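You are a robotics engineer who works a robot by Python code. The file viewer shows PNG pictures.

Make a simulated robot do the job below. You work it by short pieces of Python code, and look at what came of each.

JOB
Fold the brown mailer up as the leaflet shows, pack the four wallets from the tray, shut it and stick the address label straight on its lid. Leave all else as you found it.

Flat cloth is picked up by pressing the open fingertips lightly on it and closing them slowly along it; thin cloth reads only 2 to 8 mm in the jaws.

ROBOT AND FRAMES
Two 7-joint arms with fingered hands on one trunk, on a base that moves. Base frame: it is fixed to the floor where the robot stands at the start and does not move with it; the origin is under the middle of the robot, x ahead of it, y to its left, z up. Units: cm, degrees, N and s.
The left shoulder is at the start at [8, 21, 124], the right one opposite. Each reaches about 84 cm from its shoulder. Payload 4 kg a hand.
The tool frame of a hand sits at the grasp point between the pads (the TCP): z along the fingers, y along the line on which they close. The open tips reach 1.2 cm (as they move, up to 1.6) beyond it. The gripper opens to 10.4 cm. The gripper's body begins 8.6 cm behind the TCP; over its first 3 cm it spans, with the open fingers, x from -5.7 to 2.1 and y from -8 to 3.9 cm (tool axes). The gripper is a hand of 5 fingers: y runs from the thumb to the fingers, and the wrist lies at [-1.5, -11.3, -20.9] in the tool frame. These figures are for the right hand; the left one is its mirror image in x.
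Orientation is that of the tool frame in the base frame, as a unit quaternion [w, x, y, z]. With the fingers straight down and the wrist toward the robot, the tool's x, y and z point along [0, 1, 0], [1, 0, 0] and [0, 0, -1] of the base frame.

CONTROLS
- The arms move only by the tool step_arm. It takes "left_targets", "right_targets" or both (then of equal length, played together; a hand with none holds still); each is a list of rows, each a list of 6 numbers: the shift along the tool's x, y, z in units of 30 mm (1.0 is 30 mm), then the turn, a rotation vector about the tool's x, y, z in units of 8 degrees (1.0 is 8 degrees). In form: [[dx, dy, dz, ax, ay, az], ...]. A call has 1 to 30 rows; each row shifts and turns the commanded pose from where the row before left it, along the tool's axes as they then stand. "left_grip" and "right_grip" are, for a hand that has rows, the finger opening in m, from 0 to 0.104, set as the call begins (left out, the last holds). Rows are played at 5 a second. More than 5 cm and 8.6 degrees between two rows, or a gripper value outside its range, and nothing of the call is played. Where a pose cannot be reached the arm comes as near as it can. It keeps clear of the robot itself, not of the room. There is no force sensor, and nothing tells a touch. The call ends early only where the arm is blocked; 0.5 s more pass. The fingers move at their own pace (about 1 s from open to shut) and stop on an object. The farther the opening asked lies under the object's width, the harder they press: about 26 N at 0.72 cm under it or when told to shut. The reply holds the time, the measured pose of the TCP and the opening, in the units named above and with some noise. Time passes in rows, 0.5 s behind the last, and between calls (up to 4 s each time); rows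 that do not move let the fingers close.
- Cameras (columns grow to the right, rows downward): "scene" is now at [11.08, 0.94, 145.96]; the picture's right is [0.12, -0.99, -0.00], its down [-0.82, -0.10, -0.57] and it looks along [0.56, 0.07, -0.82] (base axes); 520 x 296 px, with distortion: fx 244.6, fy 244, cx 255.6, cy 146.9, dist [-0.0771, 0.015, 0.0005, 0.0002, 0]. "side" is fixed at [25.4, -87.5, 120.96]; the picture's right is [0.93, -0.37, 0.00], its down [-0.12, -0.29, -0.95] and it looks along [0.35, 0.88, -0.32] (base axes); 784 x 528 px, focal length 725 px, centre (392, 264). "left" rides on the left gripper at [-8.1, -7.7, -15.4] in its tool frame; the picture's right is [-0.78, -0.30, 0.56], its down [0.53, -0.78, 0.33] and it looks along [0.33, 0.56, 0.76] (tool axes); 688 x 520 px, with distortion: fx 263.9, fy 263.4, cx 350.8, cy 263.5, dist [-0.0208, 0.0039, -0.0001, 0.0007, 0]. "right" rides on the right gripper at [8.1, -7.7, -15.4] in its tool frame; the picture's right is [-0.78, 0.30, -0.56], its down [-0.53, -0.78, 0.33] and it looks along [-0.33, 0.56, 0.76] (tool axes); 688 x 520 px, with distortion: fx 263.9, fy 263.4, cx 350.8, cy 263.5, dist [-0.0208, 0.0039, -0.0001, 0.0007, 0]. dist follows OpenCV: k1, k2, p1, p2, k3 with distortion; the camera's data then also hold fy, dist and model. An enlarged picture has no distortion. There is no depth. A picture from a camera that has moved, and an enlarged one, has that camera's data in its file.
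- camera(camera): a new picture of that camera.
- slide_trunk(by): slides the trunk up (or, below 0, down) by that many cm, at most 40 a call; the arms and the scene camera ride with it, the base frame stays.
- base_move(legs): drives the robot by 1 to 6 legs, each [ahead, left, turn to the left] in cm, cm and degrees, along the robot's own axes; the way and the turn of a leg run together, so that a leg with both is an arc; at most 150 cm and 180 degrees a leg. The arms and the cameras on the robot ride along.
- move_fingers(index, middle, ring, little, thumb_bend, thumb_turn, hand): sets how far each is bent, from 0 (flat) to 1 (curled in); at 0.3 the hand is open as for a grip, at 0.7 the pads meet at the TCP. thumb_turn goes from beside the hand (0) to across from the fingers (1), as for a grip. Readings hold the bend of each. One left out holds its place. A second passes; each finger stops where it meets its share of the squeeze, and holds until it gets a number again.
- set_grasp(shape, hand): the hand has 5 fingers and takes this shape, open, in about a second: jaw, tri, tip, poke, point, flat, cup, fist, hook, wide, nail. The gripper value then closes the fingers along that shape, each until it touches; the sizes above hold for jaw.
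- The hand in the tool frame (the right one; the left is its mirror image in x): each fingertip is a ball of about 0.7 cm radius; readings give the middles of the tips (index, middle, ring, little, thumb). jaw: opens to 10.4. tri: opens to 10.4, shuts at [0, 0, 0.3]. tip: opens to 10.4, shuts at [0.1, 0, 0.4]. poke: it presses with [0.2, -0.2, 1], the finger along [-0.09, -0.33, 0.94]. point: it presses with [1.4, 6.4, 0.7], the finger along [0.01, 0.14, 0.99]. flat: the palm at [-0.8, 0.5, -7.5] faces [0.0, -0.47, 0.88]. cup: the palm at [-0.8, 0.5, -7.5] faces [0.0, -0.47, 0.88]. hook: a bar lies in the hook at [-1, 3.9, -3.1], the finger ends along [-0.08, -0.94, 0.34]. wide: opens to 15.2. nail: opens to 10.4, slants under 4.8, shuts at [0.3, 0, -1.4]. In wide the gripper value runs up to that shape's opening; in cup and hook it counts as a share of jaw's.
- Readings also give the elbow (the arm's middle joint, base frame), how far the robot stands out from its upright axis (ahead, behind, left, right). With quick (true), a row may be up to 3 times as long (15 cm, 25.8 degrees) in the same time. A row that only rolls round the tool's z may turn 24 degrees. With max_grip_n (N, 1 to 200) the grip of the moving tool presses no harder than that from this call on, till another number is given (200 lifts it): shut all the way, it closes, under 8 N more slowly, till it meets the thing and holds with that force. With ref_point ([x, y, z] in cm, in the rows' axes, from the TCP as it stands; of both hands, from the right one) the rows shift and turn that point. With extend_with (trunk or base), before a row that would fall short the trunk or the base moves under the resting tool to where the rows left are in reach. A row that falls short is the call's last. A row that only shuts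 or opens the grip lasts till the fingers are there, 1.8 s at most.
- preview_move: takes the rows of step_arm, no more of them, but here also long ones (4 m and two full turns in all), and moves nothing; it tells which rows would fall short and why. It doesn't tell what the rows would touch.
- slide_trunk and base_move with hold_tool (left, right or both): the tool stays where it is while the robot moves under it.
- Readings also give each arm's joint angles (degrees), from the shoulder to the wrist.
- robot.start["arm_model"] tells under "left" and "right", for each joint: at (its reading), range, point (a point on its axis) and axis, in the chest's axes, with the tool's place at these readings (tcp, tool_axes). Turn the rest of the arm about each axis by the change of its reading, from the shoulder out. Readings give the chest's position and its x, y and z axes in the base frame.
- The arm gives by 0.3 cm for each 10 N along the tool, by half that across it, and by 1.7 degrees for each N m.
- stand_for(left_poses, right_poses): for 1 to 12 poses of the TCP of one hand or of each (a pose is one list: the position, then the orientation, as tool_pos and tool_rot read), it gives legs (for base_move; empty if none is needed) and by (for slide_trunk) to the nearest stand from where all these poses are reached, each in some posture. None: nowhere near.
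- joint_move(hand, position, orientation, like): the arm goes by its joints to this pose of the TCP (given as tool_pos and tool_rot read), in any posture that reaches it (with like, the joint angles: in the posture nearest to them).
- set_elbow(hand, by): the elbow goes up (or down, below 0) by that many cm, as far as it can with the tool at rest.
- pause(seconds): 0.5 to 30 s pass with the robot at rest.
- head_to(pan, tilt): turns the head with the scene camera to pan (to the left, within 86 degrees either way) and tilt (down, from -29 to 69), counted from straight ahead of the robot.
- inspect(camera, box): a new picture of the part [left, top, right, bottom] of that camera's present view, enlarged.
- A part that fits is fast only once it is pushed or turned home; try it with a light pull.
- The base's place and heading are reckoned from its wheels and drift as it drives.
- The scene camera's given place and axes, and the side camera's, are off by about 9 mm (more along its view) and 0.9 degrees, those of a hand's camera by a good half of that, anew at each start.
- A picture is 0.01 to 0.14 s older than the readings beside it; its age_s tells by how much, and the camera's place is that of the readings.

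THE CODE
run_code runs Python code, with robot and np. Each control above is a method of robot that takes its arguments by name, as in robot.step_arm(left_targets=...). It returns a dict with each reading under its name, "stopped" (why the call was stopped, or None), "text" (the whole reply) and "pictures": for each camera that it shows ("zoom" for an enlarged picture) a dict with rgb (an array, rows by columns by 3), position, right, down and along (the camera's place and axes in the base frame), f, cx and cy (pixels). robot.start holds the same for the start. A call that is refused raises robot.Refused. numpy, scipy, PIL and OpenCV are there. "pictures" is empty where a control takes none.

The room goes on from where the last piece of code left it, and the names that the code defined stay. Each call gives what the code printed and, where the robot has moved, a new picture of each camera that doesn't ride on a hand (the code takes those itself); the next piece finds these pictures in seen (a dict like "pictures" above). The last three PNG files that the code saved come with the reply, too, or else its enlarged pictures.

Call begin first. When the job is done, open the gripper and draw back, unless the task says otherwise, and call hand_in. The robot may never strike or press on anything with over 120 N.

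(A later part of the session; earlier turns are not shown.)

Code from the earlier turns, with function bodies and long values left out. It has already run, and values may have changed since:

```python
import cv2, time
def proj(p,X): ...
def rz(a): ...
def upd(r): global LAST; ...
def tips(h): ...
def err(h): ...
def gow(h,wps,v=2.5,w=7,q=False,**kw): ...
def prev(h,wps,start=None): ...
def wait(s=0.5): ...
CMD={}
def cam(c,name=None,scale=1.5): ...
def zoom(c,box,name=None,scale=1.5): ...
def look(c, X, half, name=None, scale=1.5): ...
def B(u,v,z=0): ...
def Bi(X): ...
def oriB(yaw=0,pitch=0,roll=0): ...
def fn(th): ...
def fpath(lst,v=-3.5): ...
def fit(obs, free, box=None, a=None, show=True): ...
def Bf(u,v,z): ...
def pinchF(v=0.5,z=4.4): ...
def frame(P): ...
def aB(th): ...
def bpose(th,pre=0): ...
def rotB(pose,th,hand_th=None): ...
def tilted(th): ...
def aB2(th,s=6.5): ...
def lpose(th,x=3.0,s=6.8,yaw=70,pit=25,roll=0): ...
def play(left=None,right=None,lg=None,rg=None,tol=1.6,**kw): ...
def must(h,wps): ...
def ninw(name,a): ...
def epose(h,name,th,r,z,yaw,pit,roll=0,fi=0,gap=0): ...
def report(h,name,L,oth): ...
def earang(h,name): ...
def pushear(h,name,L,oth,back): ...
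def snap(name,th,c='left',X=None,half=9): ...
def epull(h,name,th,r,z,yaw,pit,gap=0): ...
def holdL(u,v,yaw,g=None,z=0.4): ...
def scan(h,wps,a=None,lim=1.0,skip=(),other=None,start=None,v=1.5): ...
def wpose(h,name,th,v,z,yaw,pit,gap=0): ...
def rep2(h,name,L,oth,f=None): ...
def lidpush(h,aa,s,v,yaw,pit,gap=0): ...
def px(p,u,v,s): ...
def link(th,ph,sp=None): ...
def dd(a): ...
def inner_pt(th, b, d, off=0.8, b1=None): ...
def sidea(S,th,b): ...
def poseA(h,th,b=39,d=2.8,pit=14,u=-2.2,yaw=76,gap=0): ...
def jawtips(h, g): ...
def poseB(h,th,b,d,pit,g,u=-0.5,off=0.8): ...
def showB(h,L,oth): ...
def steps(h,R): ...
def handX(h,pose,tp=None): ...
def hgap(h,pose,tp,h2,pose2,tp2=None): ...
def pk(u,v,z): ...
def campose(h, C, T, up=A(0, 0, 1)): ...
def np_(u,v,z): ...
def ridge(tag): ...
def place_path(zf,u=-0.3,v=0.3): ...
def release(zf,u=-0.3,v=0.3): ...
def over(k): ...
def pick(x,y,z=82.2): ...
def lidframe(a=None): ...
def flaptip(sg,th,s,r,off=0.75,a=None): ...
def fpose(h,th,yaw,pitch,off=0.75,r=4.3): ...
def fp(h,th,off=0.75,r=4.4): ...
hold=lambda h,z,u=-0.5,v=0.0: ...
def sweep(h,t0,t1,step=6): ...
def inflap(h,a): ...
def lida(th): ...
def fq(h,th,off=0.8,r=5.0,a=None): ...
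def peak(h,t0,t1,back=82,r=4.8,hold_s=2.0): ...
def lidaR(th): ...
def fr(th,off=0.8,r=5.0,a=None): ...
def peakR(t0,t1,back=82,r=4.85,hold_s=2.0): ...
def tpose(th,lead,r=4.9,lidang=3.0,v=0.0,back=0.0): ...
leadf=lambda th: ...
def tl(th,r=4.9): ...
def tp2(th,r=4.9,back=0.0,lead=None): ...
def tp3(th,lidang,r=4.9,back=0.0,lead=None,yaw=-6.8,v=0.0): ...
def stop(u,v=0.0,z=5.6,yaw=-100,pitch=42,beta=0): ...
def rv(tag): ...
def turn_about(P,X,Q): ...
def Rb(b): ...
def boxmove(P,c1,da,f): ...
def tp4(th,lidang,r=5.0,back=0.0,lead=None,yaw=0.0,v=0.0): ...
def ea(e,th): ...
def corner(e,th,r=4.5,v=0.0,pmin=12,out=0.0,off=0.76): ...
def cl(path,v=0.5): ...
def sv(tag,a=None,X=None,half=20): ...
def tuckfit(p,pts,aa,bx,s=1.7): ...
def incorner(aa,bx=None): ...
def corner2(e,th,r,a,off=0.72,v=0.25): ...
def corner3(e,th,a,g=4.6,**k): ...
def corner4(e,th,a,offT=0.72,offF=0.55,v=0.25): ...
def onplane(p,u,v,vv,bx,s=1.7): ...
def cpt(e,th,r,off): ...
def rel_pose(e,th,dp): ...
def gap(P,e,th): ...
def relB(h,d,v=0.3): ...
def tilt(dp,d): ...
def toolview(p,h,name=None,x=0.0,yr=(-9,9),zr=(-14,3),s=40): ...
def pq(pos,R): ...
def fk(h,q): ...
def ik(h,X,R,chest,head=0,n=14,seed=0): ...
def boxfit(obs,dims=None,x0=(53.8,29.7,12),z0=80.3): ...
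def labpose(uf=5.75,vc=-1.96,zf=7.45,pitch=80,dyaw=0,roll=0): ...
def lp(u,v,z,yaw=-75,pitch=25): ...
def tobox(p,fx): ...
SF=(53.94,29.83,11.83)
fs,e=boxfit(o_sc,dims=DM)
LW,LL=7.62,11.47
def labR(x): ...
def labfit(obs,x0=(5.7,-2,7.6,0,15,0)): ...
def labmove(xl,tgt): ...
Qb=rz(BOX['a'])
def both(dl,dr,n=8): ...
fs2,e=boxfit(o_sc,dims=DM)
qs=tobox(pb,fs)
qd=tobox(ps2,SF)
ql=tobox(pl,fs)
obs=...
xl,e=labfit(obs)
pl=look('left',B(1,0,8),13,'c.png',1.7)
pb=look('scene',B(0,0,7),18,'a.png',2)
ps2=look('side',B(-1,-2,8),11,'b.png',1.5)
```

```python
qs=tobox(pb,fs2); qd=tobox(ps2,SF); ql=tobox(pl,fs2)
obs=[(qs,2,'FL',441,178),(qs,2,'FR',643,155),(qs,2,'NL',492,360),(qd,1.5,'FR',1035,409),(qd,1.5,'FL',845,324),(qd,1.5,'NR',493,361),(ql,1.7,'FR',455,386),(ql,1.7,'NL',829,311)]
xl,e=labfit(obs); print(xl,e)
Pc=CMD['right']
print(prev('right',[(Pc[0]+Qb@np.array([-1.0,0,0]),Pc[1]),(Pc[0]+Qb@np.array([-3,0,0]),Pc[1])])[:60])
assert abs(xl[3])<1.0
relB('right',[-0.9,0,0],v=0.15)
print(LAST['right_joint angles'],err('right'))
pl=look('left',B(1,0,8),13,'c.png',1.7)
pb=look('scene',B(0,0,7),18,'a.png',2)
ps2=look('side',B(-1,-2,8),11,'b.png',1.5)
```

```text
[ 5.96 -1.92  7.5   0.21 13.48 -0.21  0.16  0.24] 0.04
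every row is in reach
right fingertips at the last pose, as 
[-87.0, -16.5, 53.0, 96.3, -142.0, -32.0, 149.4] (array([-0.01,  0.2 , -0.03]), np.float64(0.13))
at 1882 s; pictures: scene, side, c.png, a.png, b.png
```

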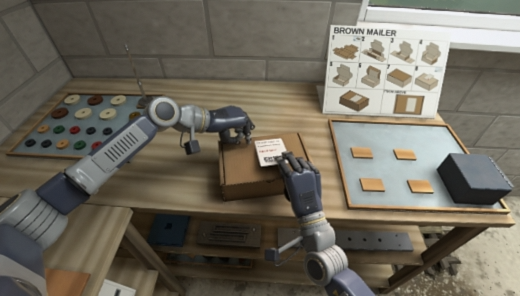

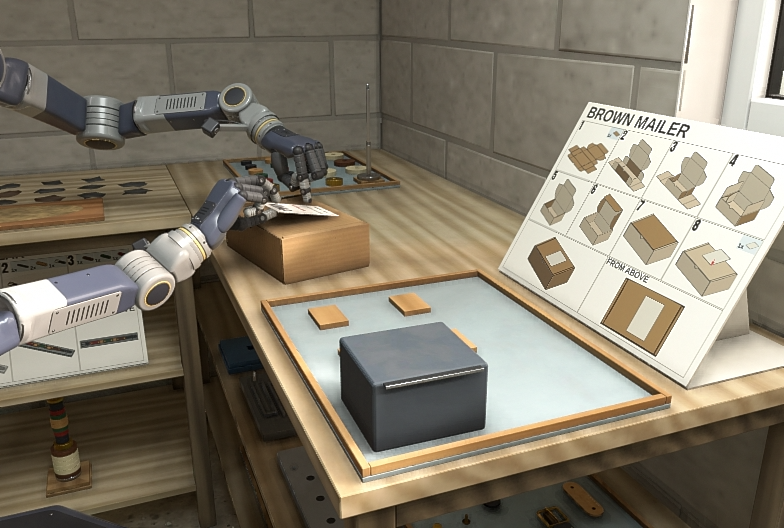

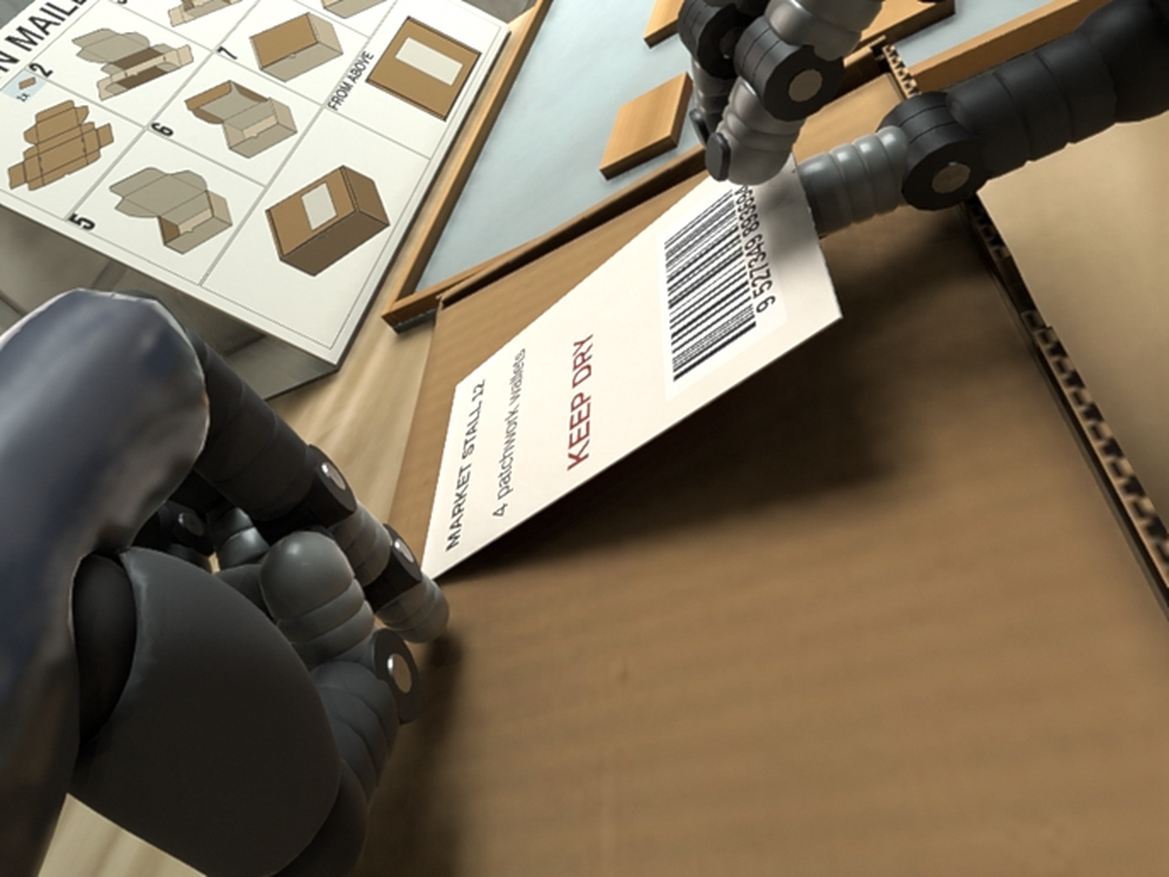

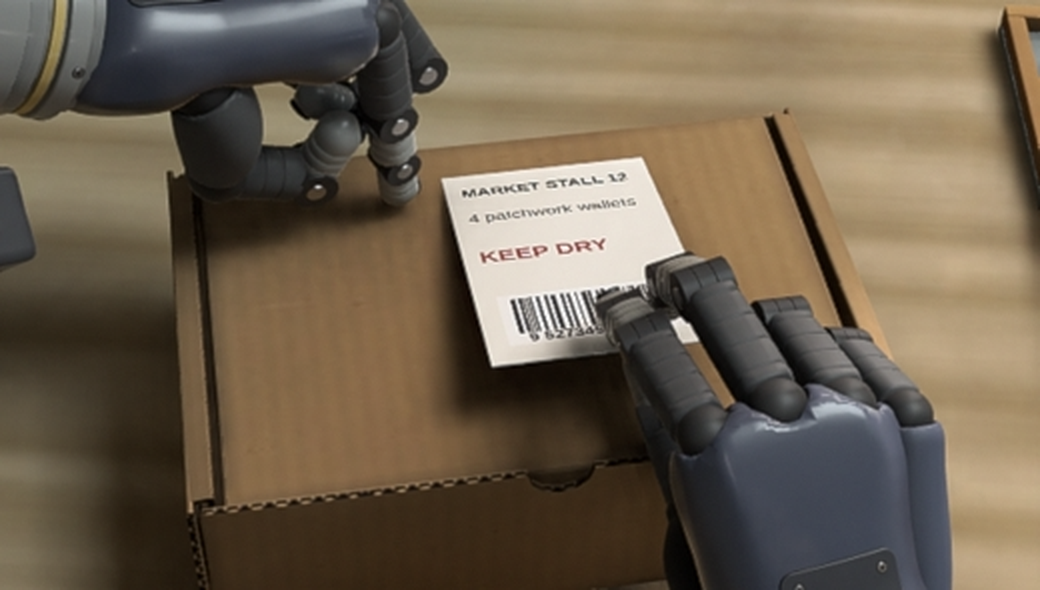

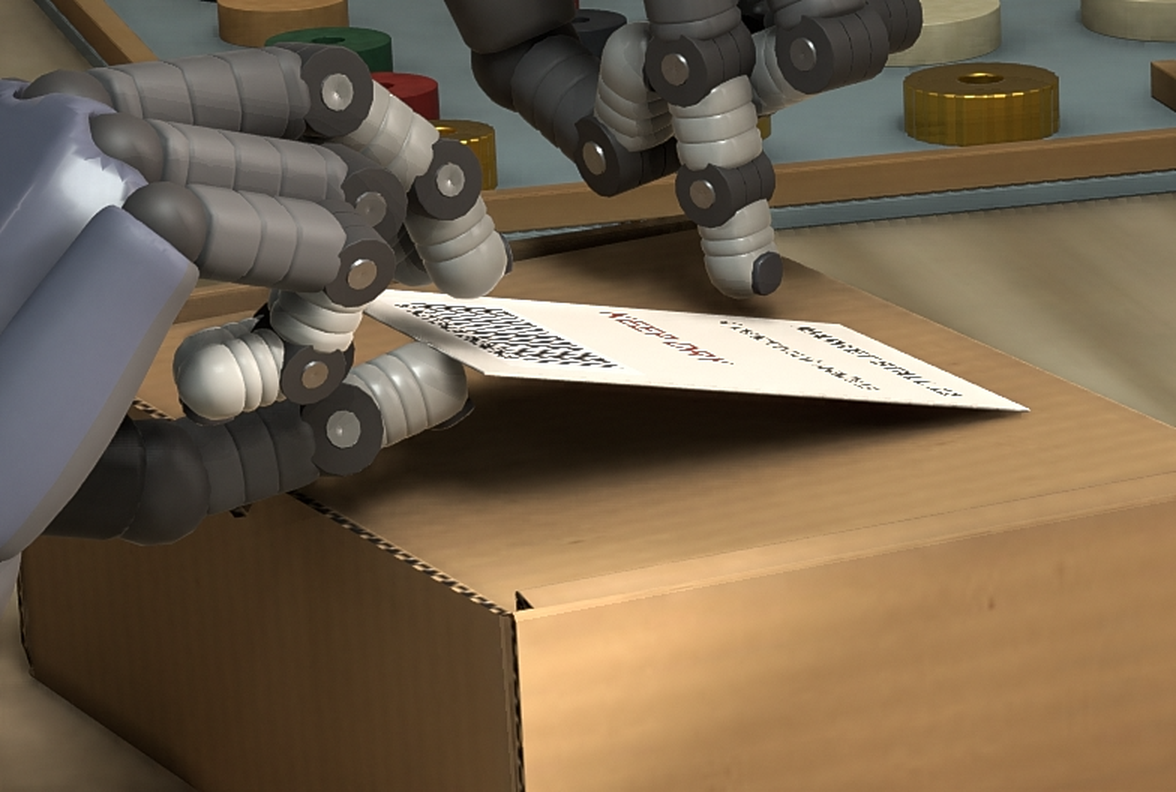

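```python
relB('right',[-2.2,0,0],v=1.1)
wait(1)
print(LAST['right_joint angles'],err('right'))
pl=look('left',B(1,0,8),13,'c.png',1.7)
pb=look('scene',B(0,0,7),18,'a.png',2)
ps2=look('side',B(-1,-2,8),11,'b.png',1.5)
```

```text
[-81.6, -20.6, 44.4, 99.6, -136.8, -35.0, 144.9] (array([-0.05,  0.  , -0.11]), np.float64(0.13))
at 1883 s; pictures: scene, side, c.png, a.png, b.png
```

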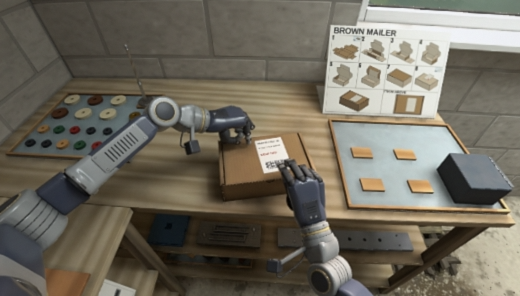

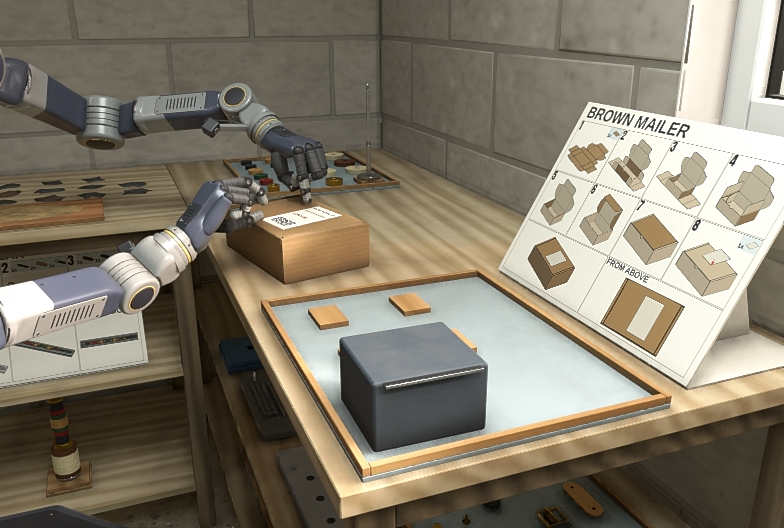

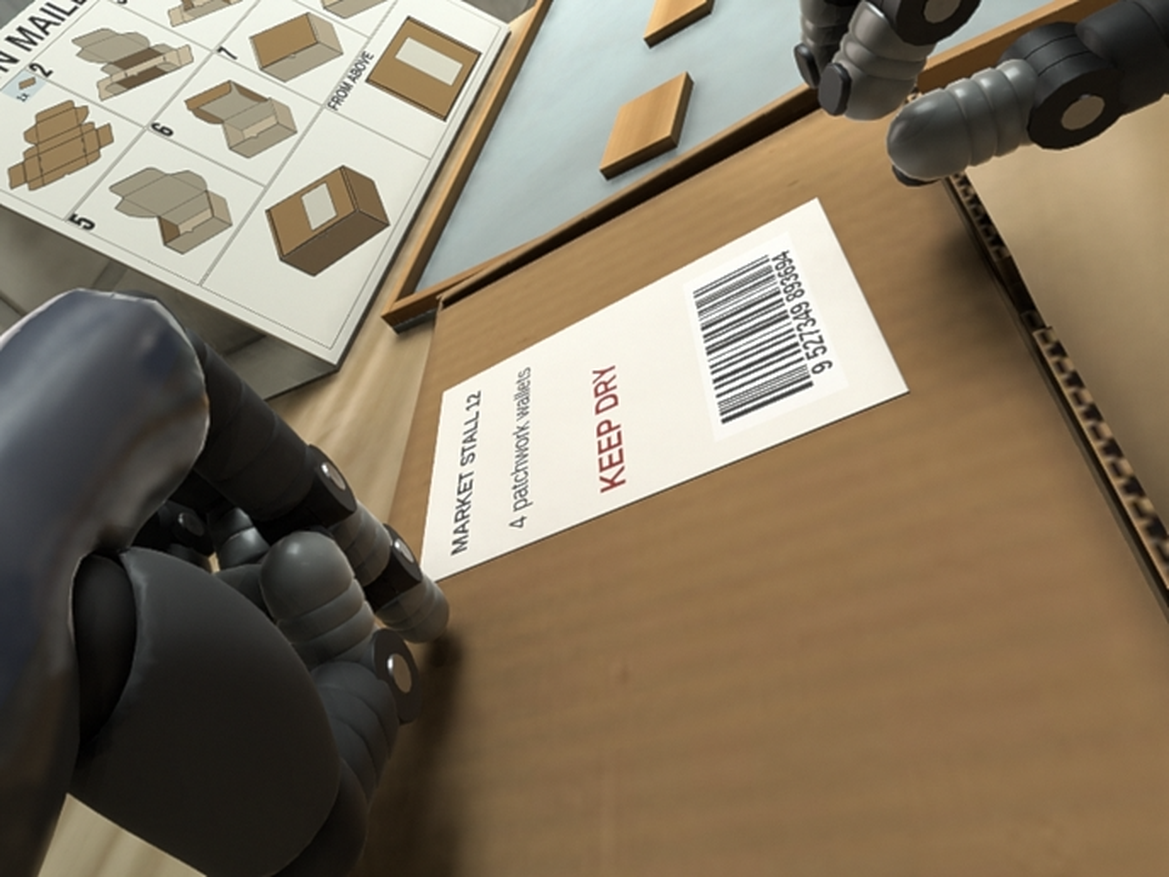

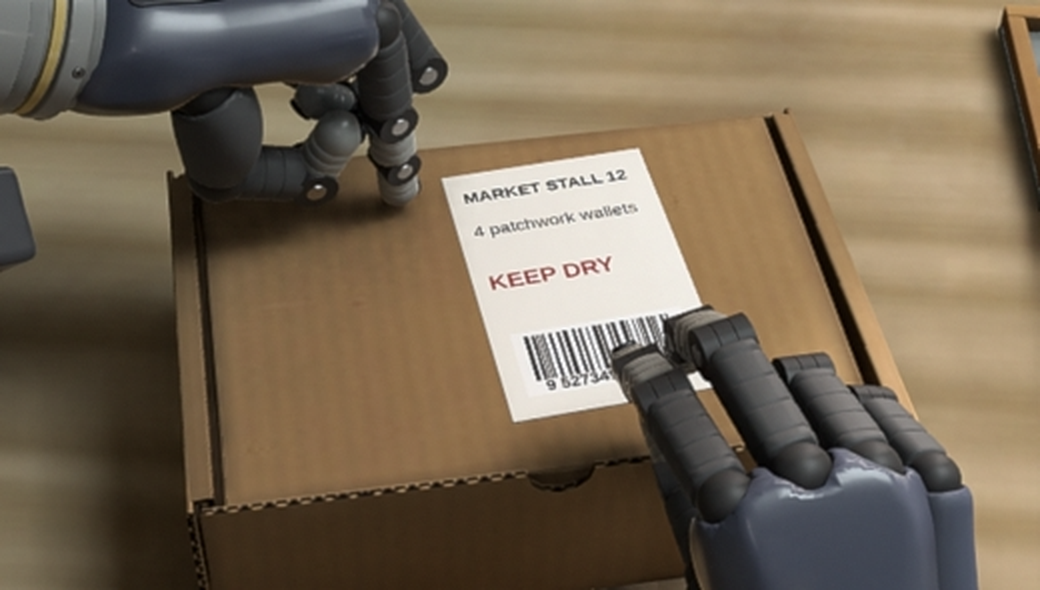

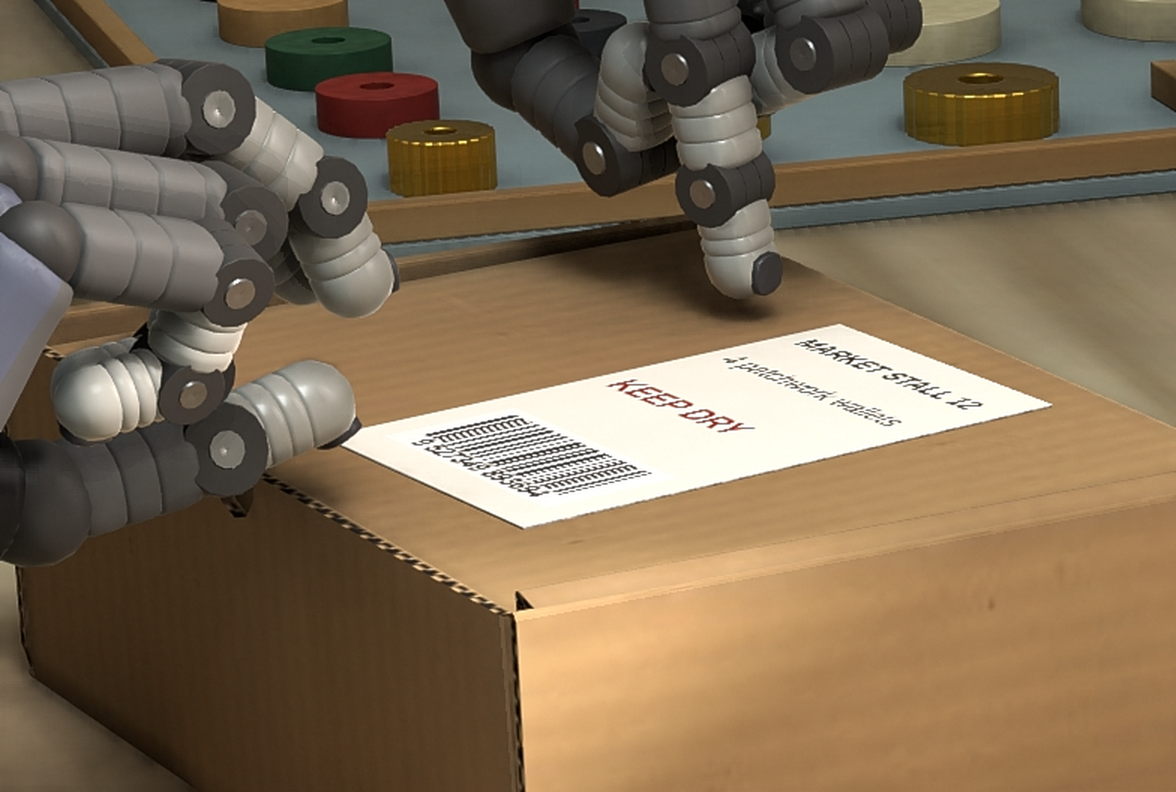

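```python
qs=tobox(pb,fs2); qd=tobox(ps2,SF); ql=tobox(pl,fs2)
obs=[(qs,2,'FL',441,179),(qs,2,'FR',639,148),(qs,2,'NL',513,422),(qd,1.5,'FR',1053,404),(qd,1.5,'FL',840,324),(qd,1.5,'NR',524,528),(ql,1.7,'FR',443,394),(ql,1.7,'NL',909,392),(ql,1.7,'NR',817,198)]
xl,e=labfit(obs,x0=(5.7,-2,7.5,0,-2,0)); print(xl,e,'centre',(xl[:3]+labR(xl)@np.array([-LL/2,0,0])).round(2))
Pc=CMD['right']
wr=[(Pc[0]+Qb@np.array([-2,0,1.5]),Pc[1]),(Pc[0]+Qb@np.array([-3,-5,6]),Pc[1])]
print(prev('right',wr)[:60])
```

```text
[ 6.13 -1.88  7.51  3.81 -1.4   0.07  0.17  0.3 ] 0.05 centre [ 0.41 -2.26  7.37]
every row is in reach
right fingertips at the last pose, as
at 1883 s; pictures: scene, side
```

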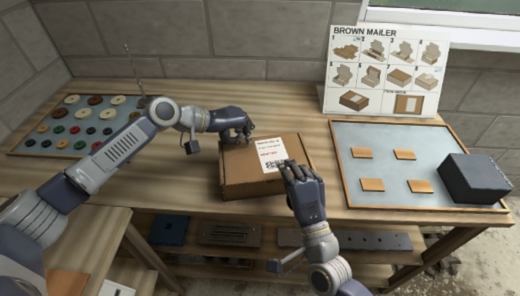

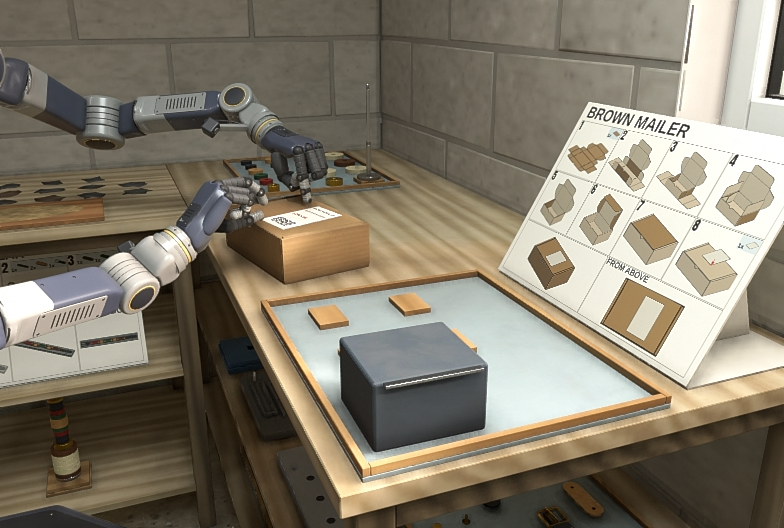

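```python
wr=[(Pc[0]+Qb@np.array([-2,0,1.5]),Pc[1]),(Pc[0]+Qb@np.array([-7,-1,4]),Pc[1]),(Pc[0]+Qb@np.array([-8,-14,5]),Pc[1])]
t=prev('right',wr); print(t[:200]); assert t.startswith('every')
gow('right',wr,v=1.2)
wl=[lp(4.5,3.5,10.5),lp(-4.4,-7.3,10.5),lp(-4.4,-7.3,8.1)]
t=prev('left',wl); print(t[:100]); assert t.startswith('every')
gow('left',wl[:2],v=1.2); gow('left',wl[2:],v=0.4)
print(Bi(tips('left')[0]),LAST['left_joint angles'],LAST['left_elbow'])
pl=look('left',B(-3,-5,7),9,'c.png',1.7)
pb=look('scene',B(0,0,7),18,'a.png',2)
ps2=look('side',B(-3,-5,7.5),7,'b.png',1.5)
```

```text
every row is in reach
right fingertips at the last pose, as now bent (base frame): [[42.0, 10.9, 96.4], [42.5, 9.3, 96.6], [37.2, 5.7, 96.1], [36.9, 4.4, 96.2], [41.7, 9.8, 94.3]]
right at [41.66  9.86 95.59] err [-0.1   0.01 -0.02] 0.34
every row is in reach
left fingertips at the last pose, as now bent (base frame): [[50.8, 22.0, 88.4
left at [50.95 22.34 90.94] err [ 0.15  0.37 -0.2 ] 0.31
left at [50.9  22.29 88.59] err [ 0.1   0.32 -0.15] 0.31
[-4.1  -7.14  7.94] [29.3, 69.4, -87.6, 87.0, 80.5, -29.8, -13.1] [28.81, 66.17, 101.56]
at 1893 s; pictures: scene, side, c.png, a.png, b.png
```

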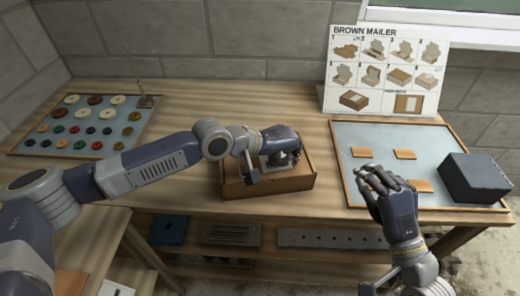

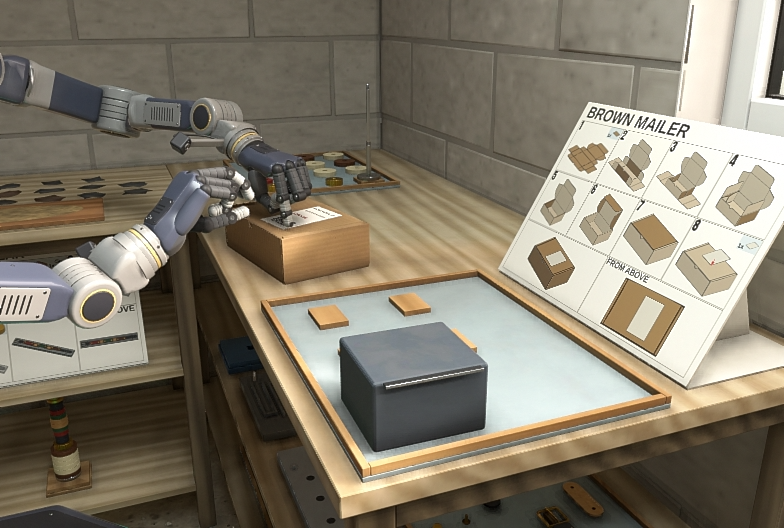

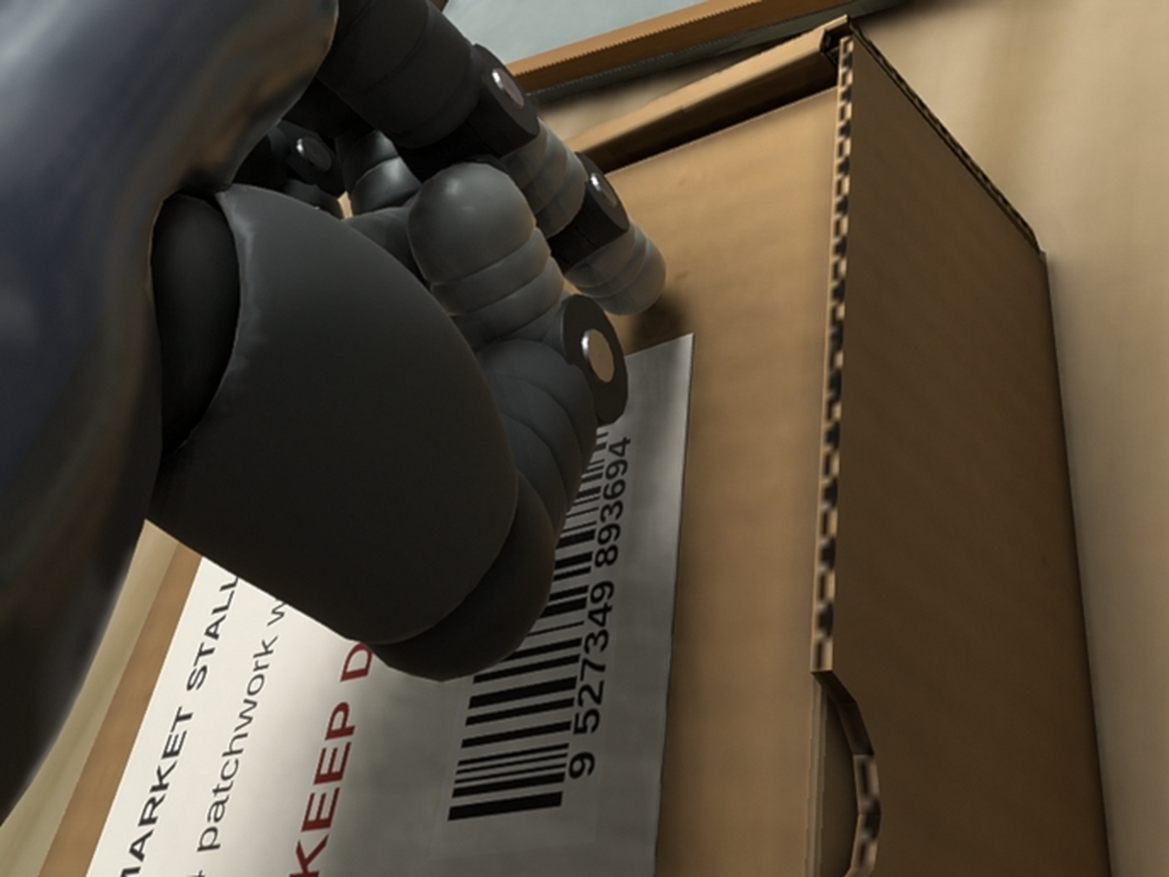

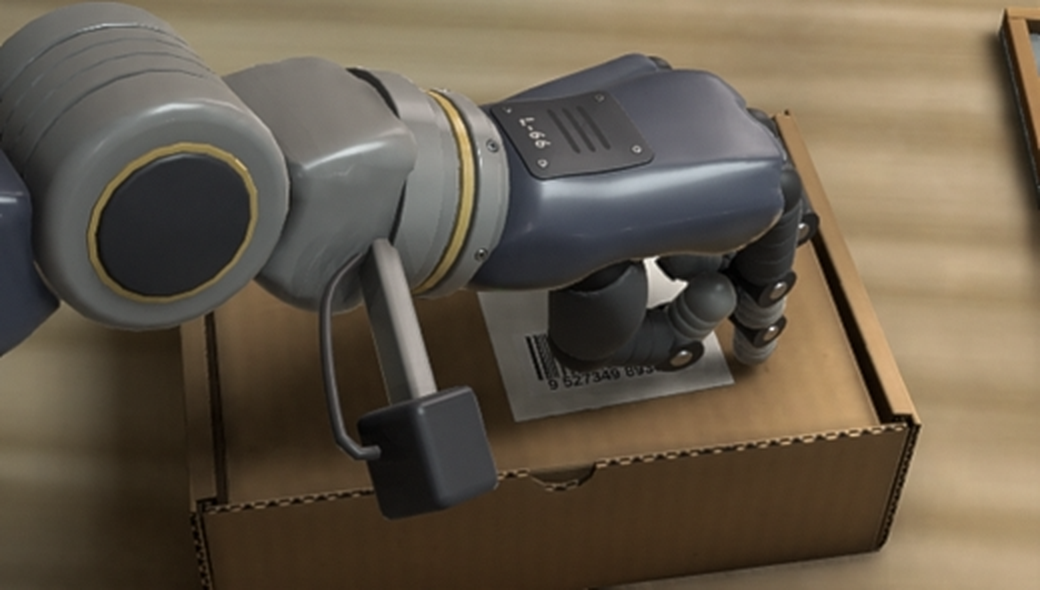

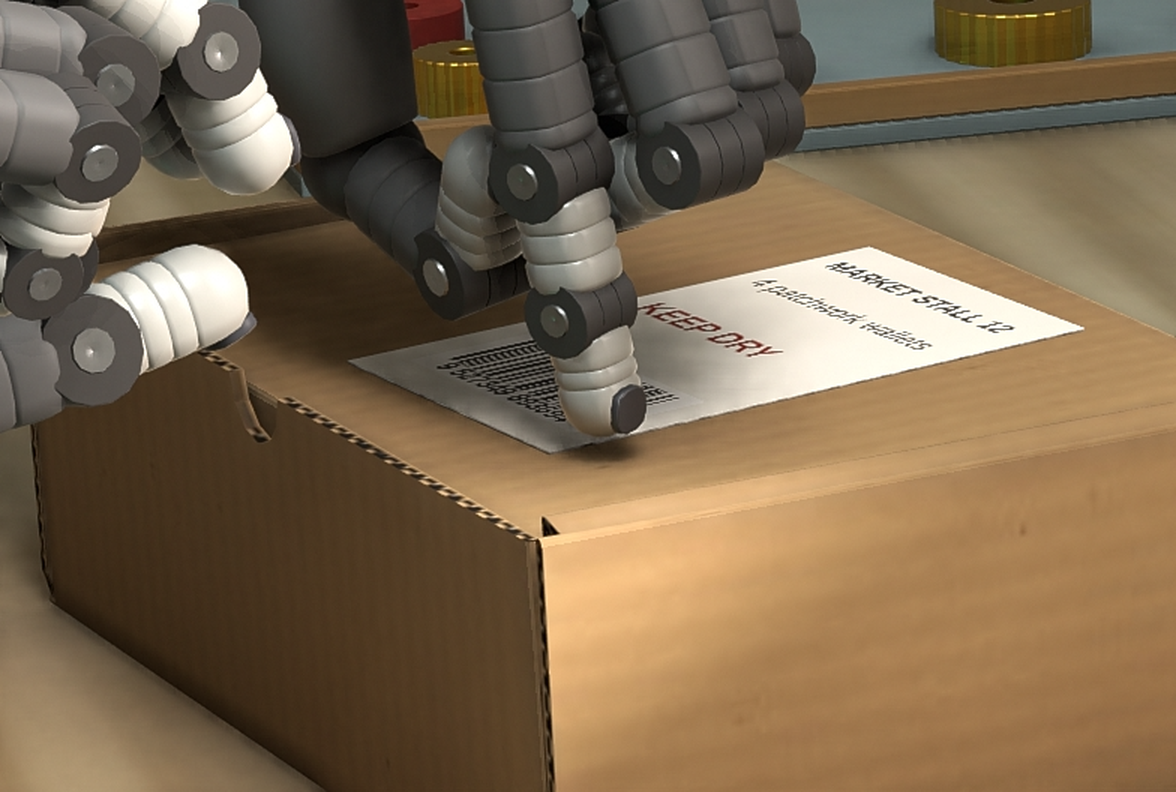

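```python
pf=cam('side'); u0,v0=proj(pf,B(-3,-5,7.5))[0]; ZB=[round(u0-65),round(v0-44),round(u0+65),round(v0+44)]
def snap(n=None): return zoom('side',ZB,n,1.5)
def shift(a,b,x,y,r=16):
    x,y=int(x/1.5),int(y/1.5)
    g=lambda p: cv2.GaussianBlur(cv2.cvtColor(np.ascontiguousarray(p['rgb']),cv2.COLOR_RGB2GRAY).astype(np.float32),(0,0),1.0)
    A_,B_=g(a),g(b); T=A_[y-r:y+r,x-r:x+r]; m=30; S=B_[y-r-m:y+r+m,x-r-m:x+r+m]
    c=cv2.matchTemplate(S,T,cv2.TM_CCOEFF_NORMED); j,i=np.unravel_index(c.argmax(),c.shape)
    sub=lambda l,m_,r_: 0.5*(l-r_)/(l-2*m_+r_)
    j=min(max(j,1),2*m-1); i=min(max(i,1),2*m-1)
    return (np.array([i-m+sub(c[j,i-1],c[j,i],c[j,i+1]),j-m+sub(c[j-1,i],c[j,i],c[j+1,i])])/36.).round(3)
s0=snap('a.png')
PTS={'nail':(628,410),'NL':(365,362),'FR':(1070,328),'boxFR':(535,538)}
for k in range(5):
    relB('left',[0,0,-0.08],v=0.08); s=snap('b.png')
    d={n:shift(s0,s,*xy).tolist() for n,xy in PTS.items()}
    print(k,d,LAST['left_fingertips'][0])
    if d['NL'][1]>0.012: break
```

```text
0 {'nail': [0.019, 0.077], 'NL': [0.002, -0.001], 'FR': [-0.0, -0.0], 'boxFR': [-0.0, 0.0]} [-0.18, 0.15, 0.34]
1 {'nail': [-0.001, 0.182], 'NL': [-0.003, -0.001], 'FR': [-0.0, -0.0], 'boxFR': [-0.0, -0.0]} [-0.18, 0.15, 0.34]
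2 {'nail': [0.033, 0.259], 'NL': [-0.003, -0.001], 'FR': [-0.0, -0.0], 'boxFR': [0.0, 0.0]} [-0.18, 0.15, 0.34]
3 {'nail': [0.027, 0.333], 'NL': [-0.007, -0.001], 'FR': [-0.0, -0.0], 'boxFR': [-0.0, 0.0]} [-0.18, 0.15, 0.34]
4 {'nail': [0.008, 0.606], 'NL': [-0.007, -0.001], 'FR': [-0.0, -0.0], 'boxFR': [0.0, 0.0]} [-0.18, 0.15, 0.34]
at 1896 s; pictures: scene, side, a.png, b.png
```

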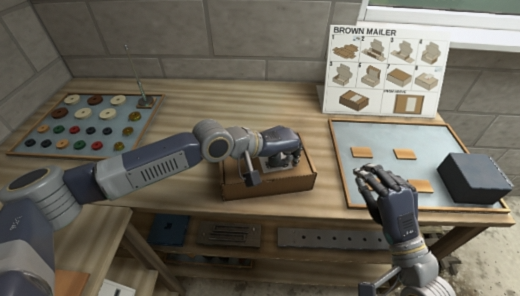

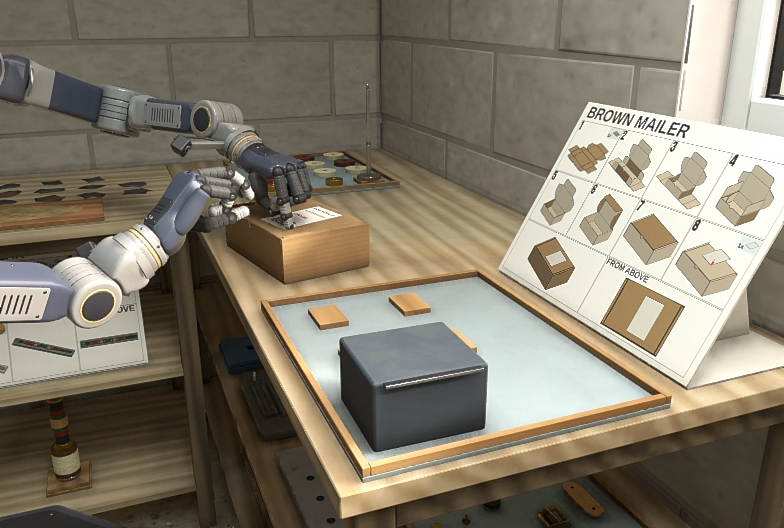

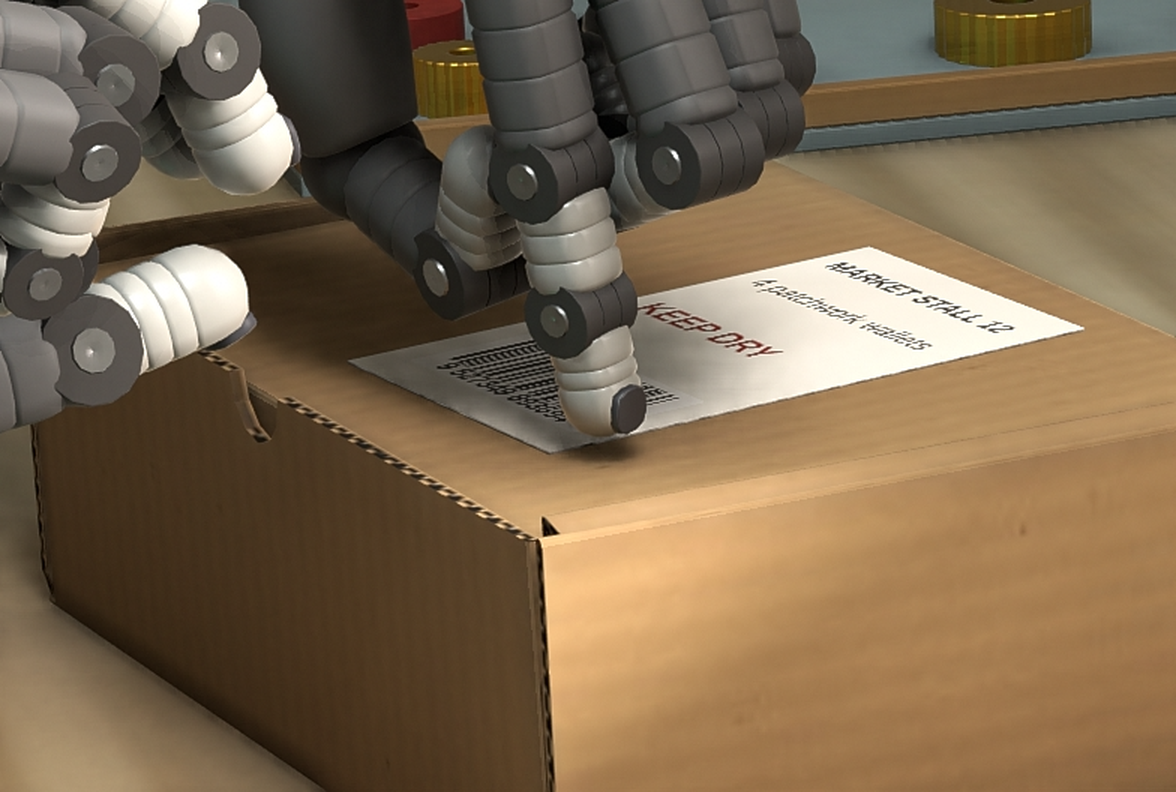

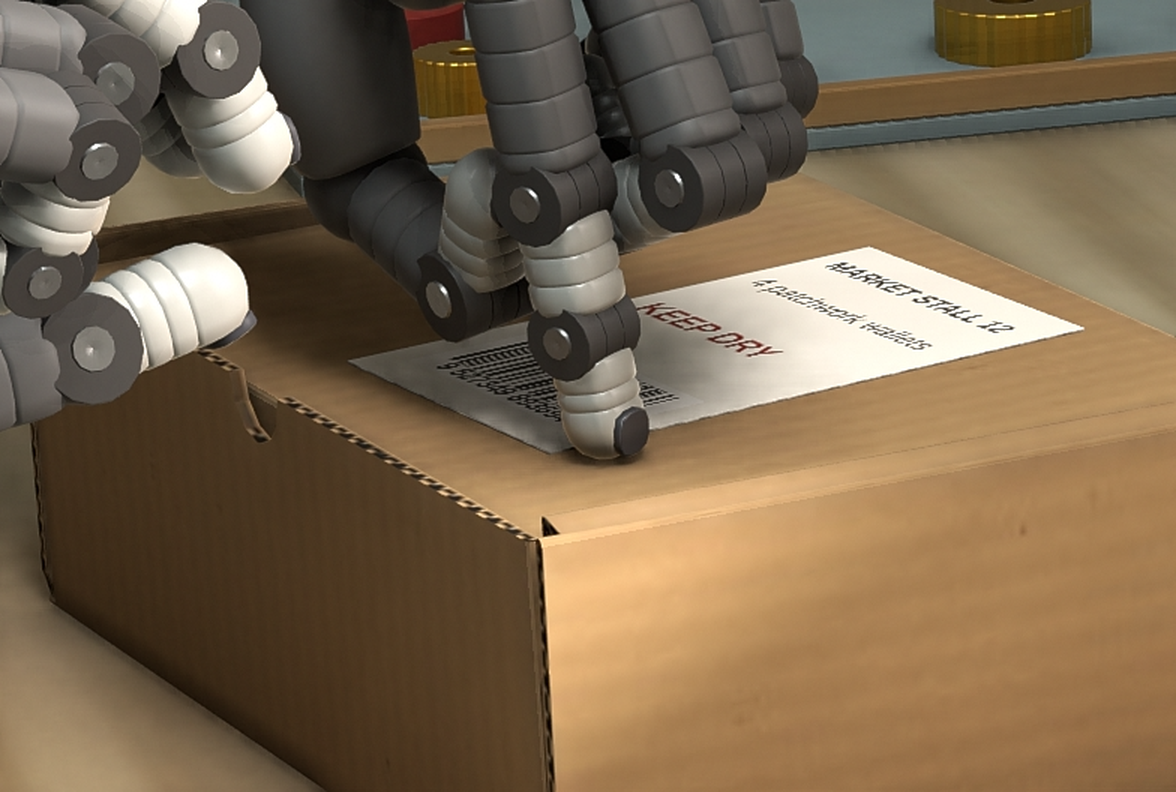

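```python
s1=snap(); PTS['nail']=(631,432)
for k in range(6):
    relB('left',[0,0,-0.04],v=0.04); s=snap('b.png')
    d={n:shift(s1,s,*xy).tolist() for n,xy in PTS.items()}
    print(k,d,LAST['left_fingertips'][0])
    if d['NL'][1]>0.008: break
pl=look('left',B(-4,-6,7),4,'c.png',1.7)
```

```text
0 {'nail': [0.001, 0.022], 'NL': [0.0, -0.002], 'FR': [-0.0, -0.0], 'boxFR': [0.0, 0.0]} [-0.18, 0.15, 0.34]
1 {'nail': [-0.001, 0.044], 'NL': [-0.001, -0.001], 'FR': [0.0, -0.0], 'boxFR': [0.0, 0.0]} [-0.18, 0.15, 0.34]
2 {'nail': [-0.008, 0.079], 'NL': [-0.0, -0.001], 'FR': [-0.0, -0.0], 'boxFR': [0.0, 0.0]} [-0.18, 0.15, 0.34]
3 {'nail': [-0.14, 0.103], 'NL': [-0.016, 0.015], 'FR': [-0.002, 0.001], 'boxFR': [-0.0, 0.0]} [-0.21, 0.03, 0.35]
at 1897 s; pictures: scene, side, b.png, c.png
```

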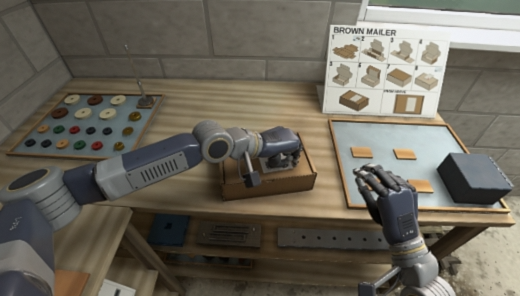

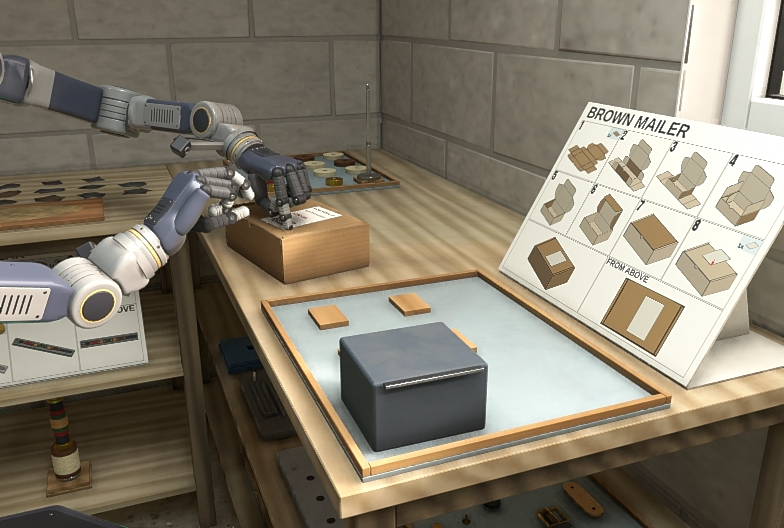

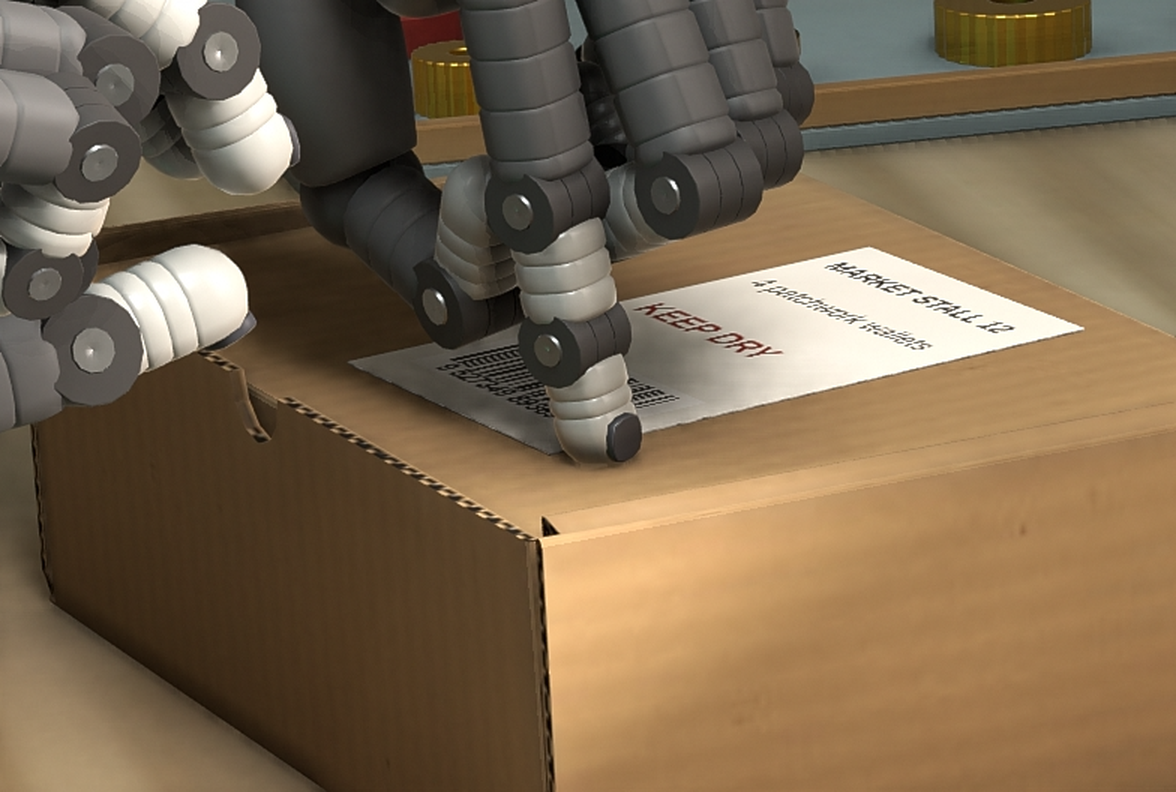

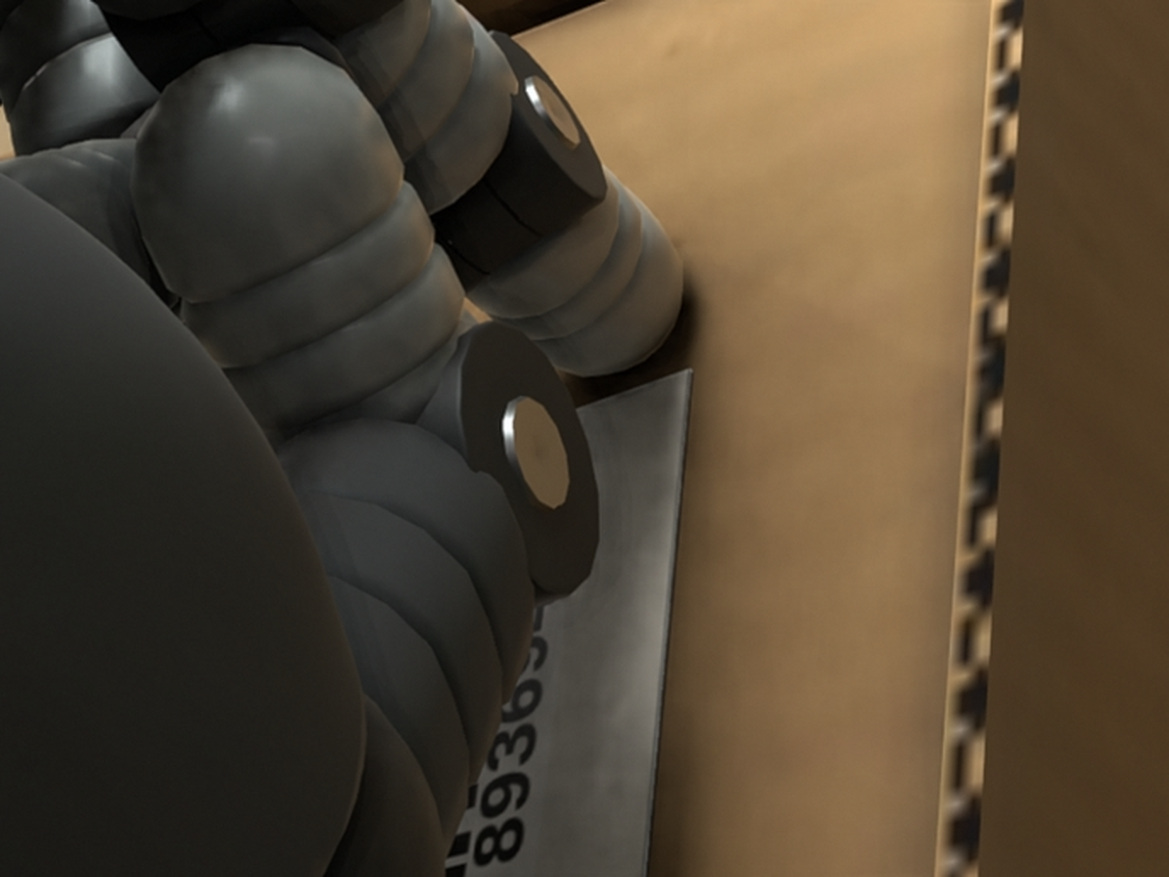

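```python
s2=snap(); PTS={'nail':(624,437),'NL':(365,363),'FL':(868,255),'FR':(1070,328),'boxFR':(535,538),'notch':(262,425)}
for k in range(5):
    relB('left',[0,0.14,0],v=0.07); s=snap('b.png')
    d={n:shift(s2,s,*xy).tolist() for n,xy in PTS.items()}
    print(k,d,LAST['left_fingertips'][0])
    if abs(d['boxFR'][0])>0.06 or d['NL'][0]<-0.25: break
pl=look('left',B(-4,-6,7),4,'c.png',1.7)
```

```text
0 {'nail': [-0.009, -0.01], 'NL': [0.002, -0.001], 'FL': [0.0, -0.001], 'FR': [0.0, -0.0], 'boxFR': [0.0, 0.0], 'notch': [0.0, -0.001]} [-0.21, 0.03, 0.35]
1 {'nail': [-0.128, -0.07], 'NL': [0.008, -0.005], 'FL': [0.003, -0.002], 'FR': [-0.002, 0.001], 'boxFR': [-0.0, -0.0], 'notch': [-0.0, -0.0]} [-0.21, 0.03, 0.35]
2 {'nail': [0.003, -0.023], 'NL': [0.005, -0.006], 'FL': [0.003, -0.002], 'FR': [-0.003, 0.001], 'boxFR': [-0.0, -0.0], 'notch': [-0.0, -0.0]} [-0.24, 0.2, 0.36]
3 {'nail': [-0.067, -0.054], 'NL': [0.01, -0.008], 'FL': [0.003, -0.002], 'FR': [-0.003, 0.001], 'boxFR': [-0.001, -0.0], 'notch': [-0.0, -0.0]} [-0.23, 0.15, 0.32]
4 {'nail': [-0.493, -0.173], 'NL': [-0.185, -0.145], 'FL': [-0.111, -0.082], 'FR': [-0.244, -0.057], 'boxFR': [-0.001, -0.0], 'notch': [-0.001, -0.0]} [-0.25, -0.15, 0.21]
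at 1901 s; pictures: scene, side, b.png, c.png
```

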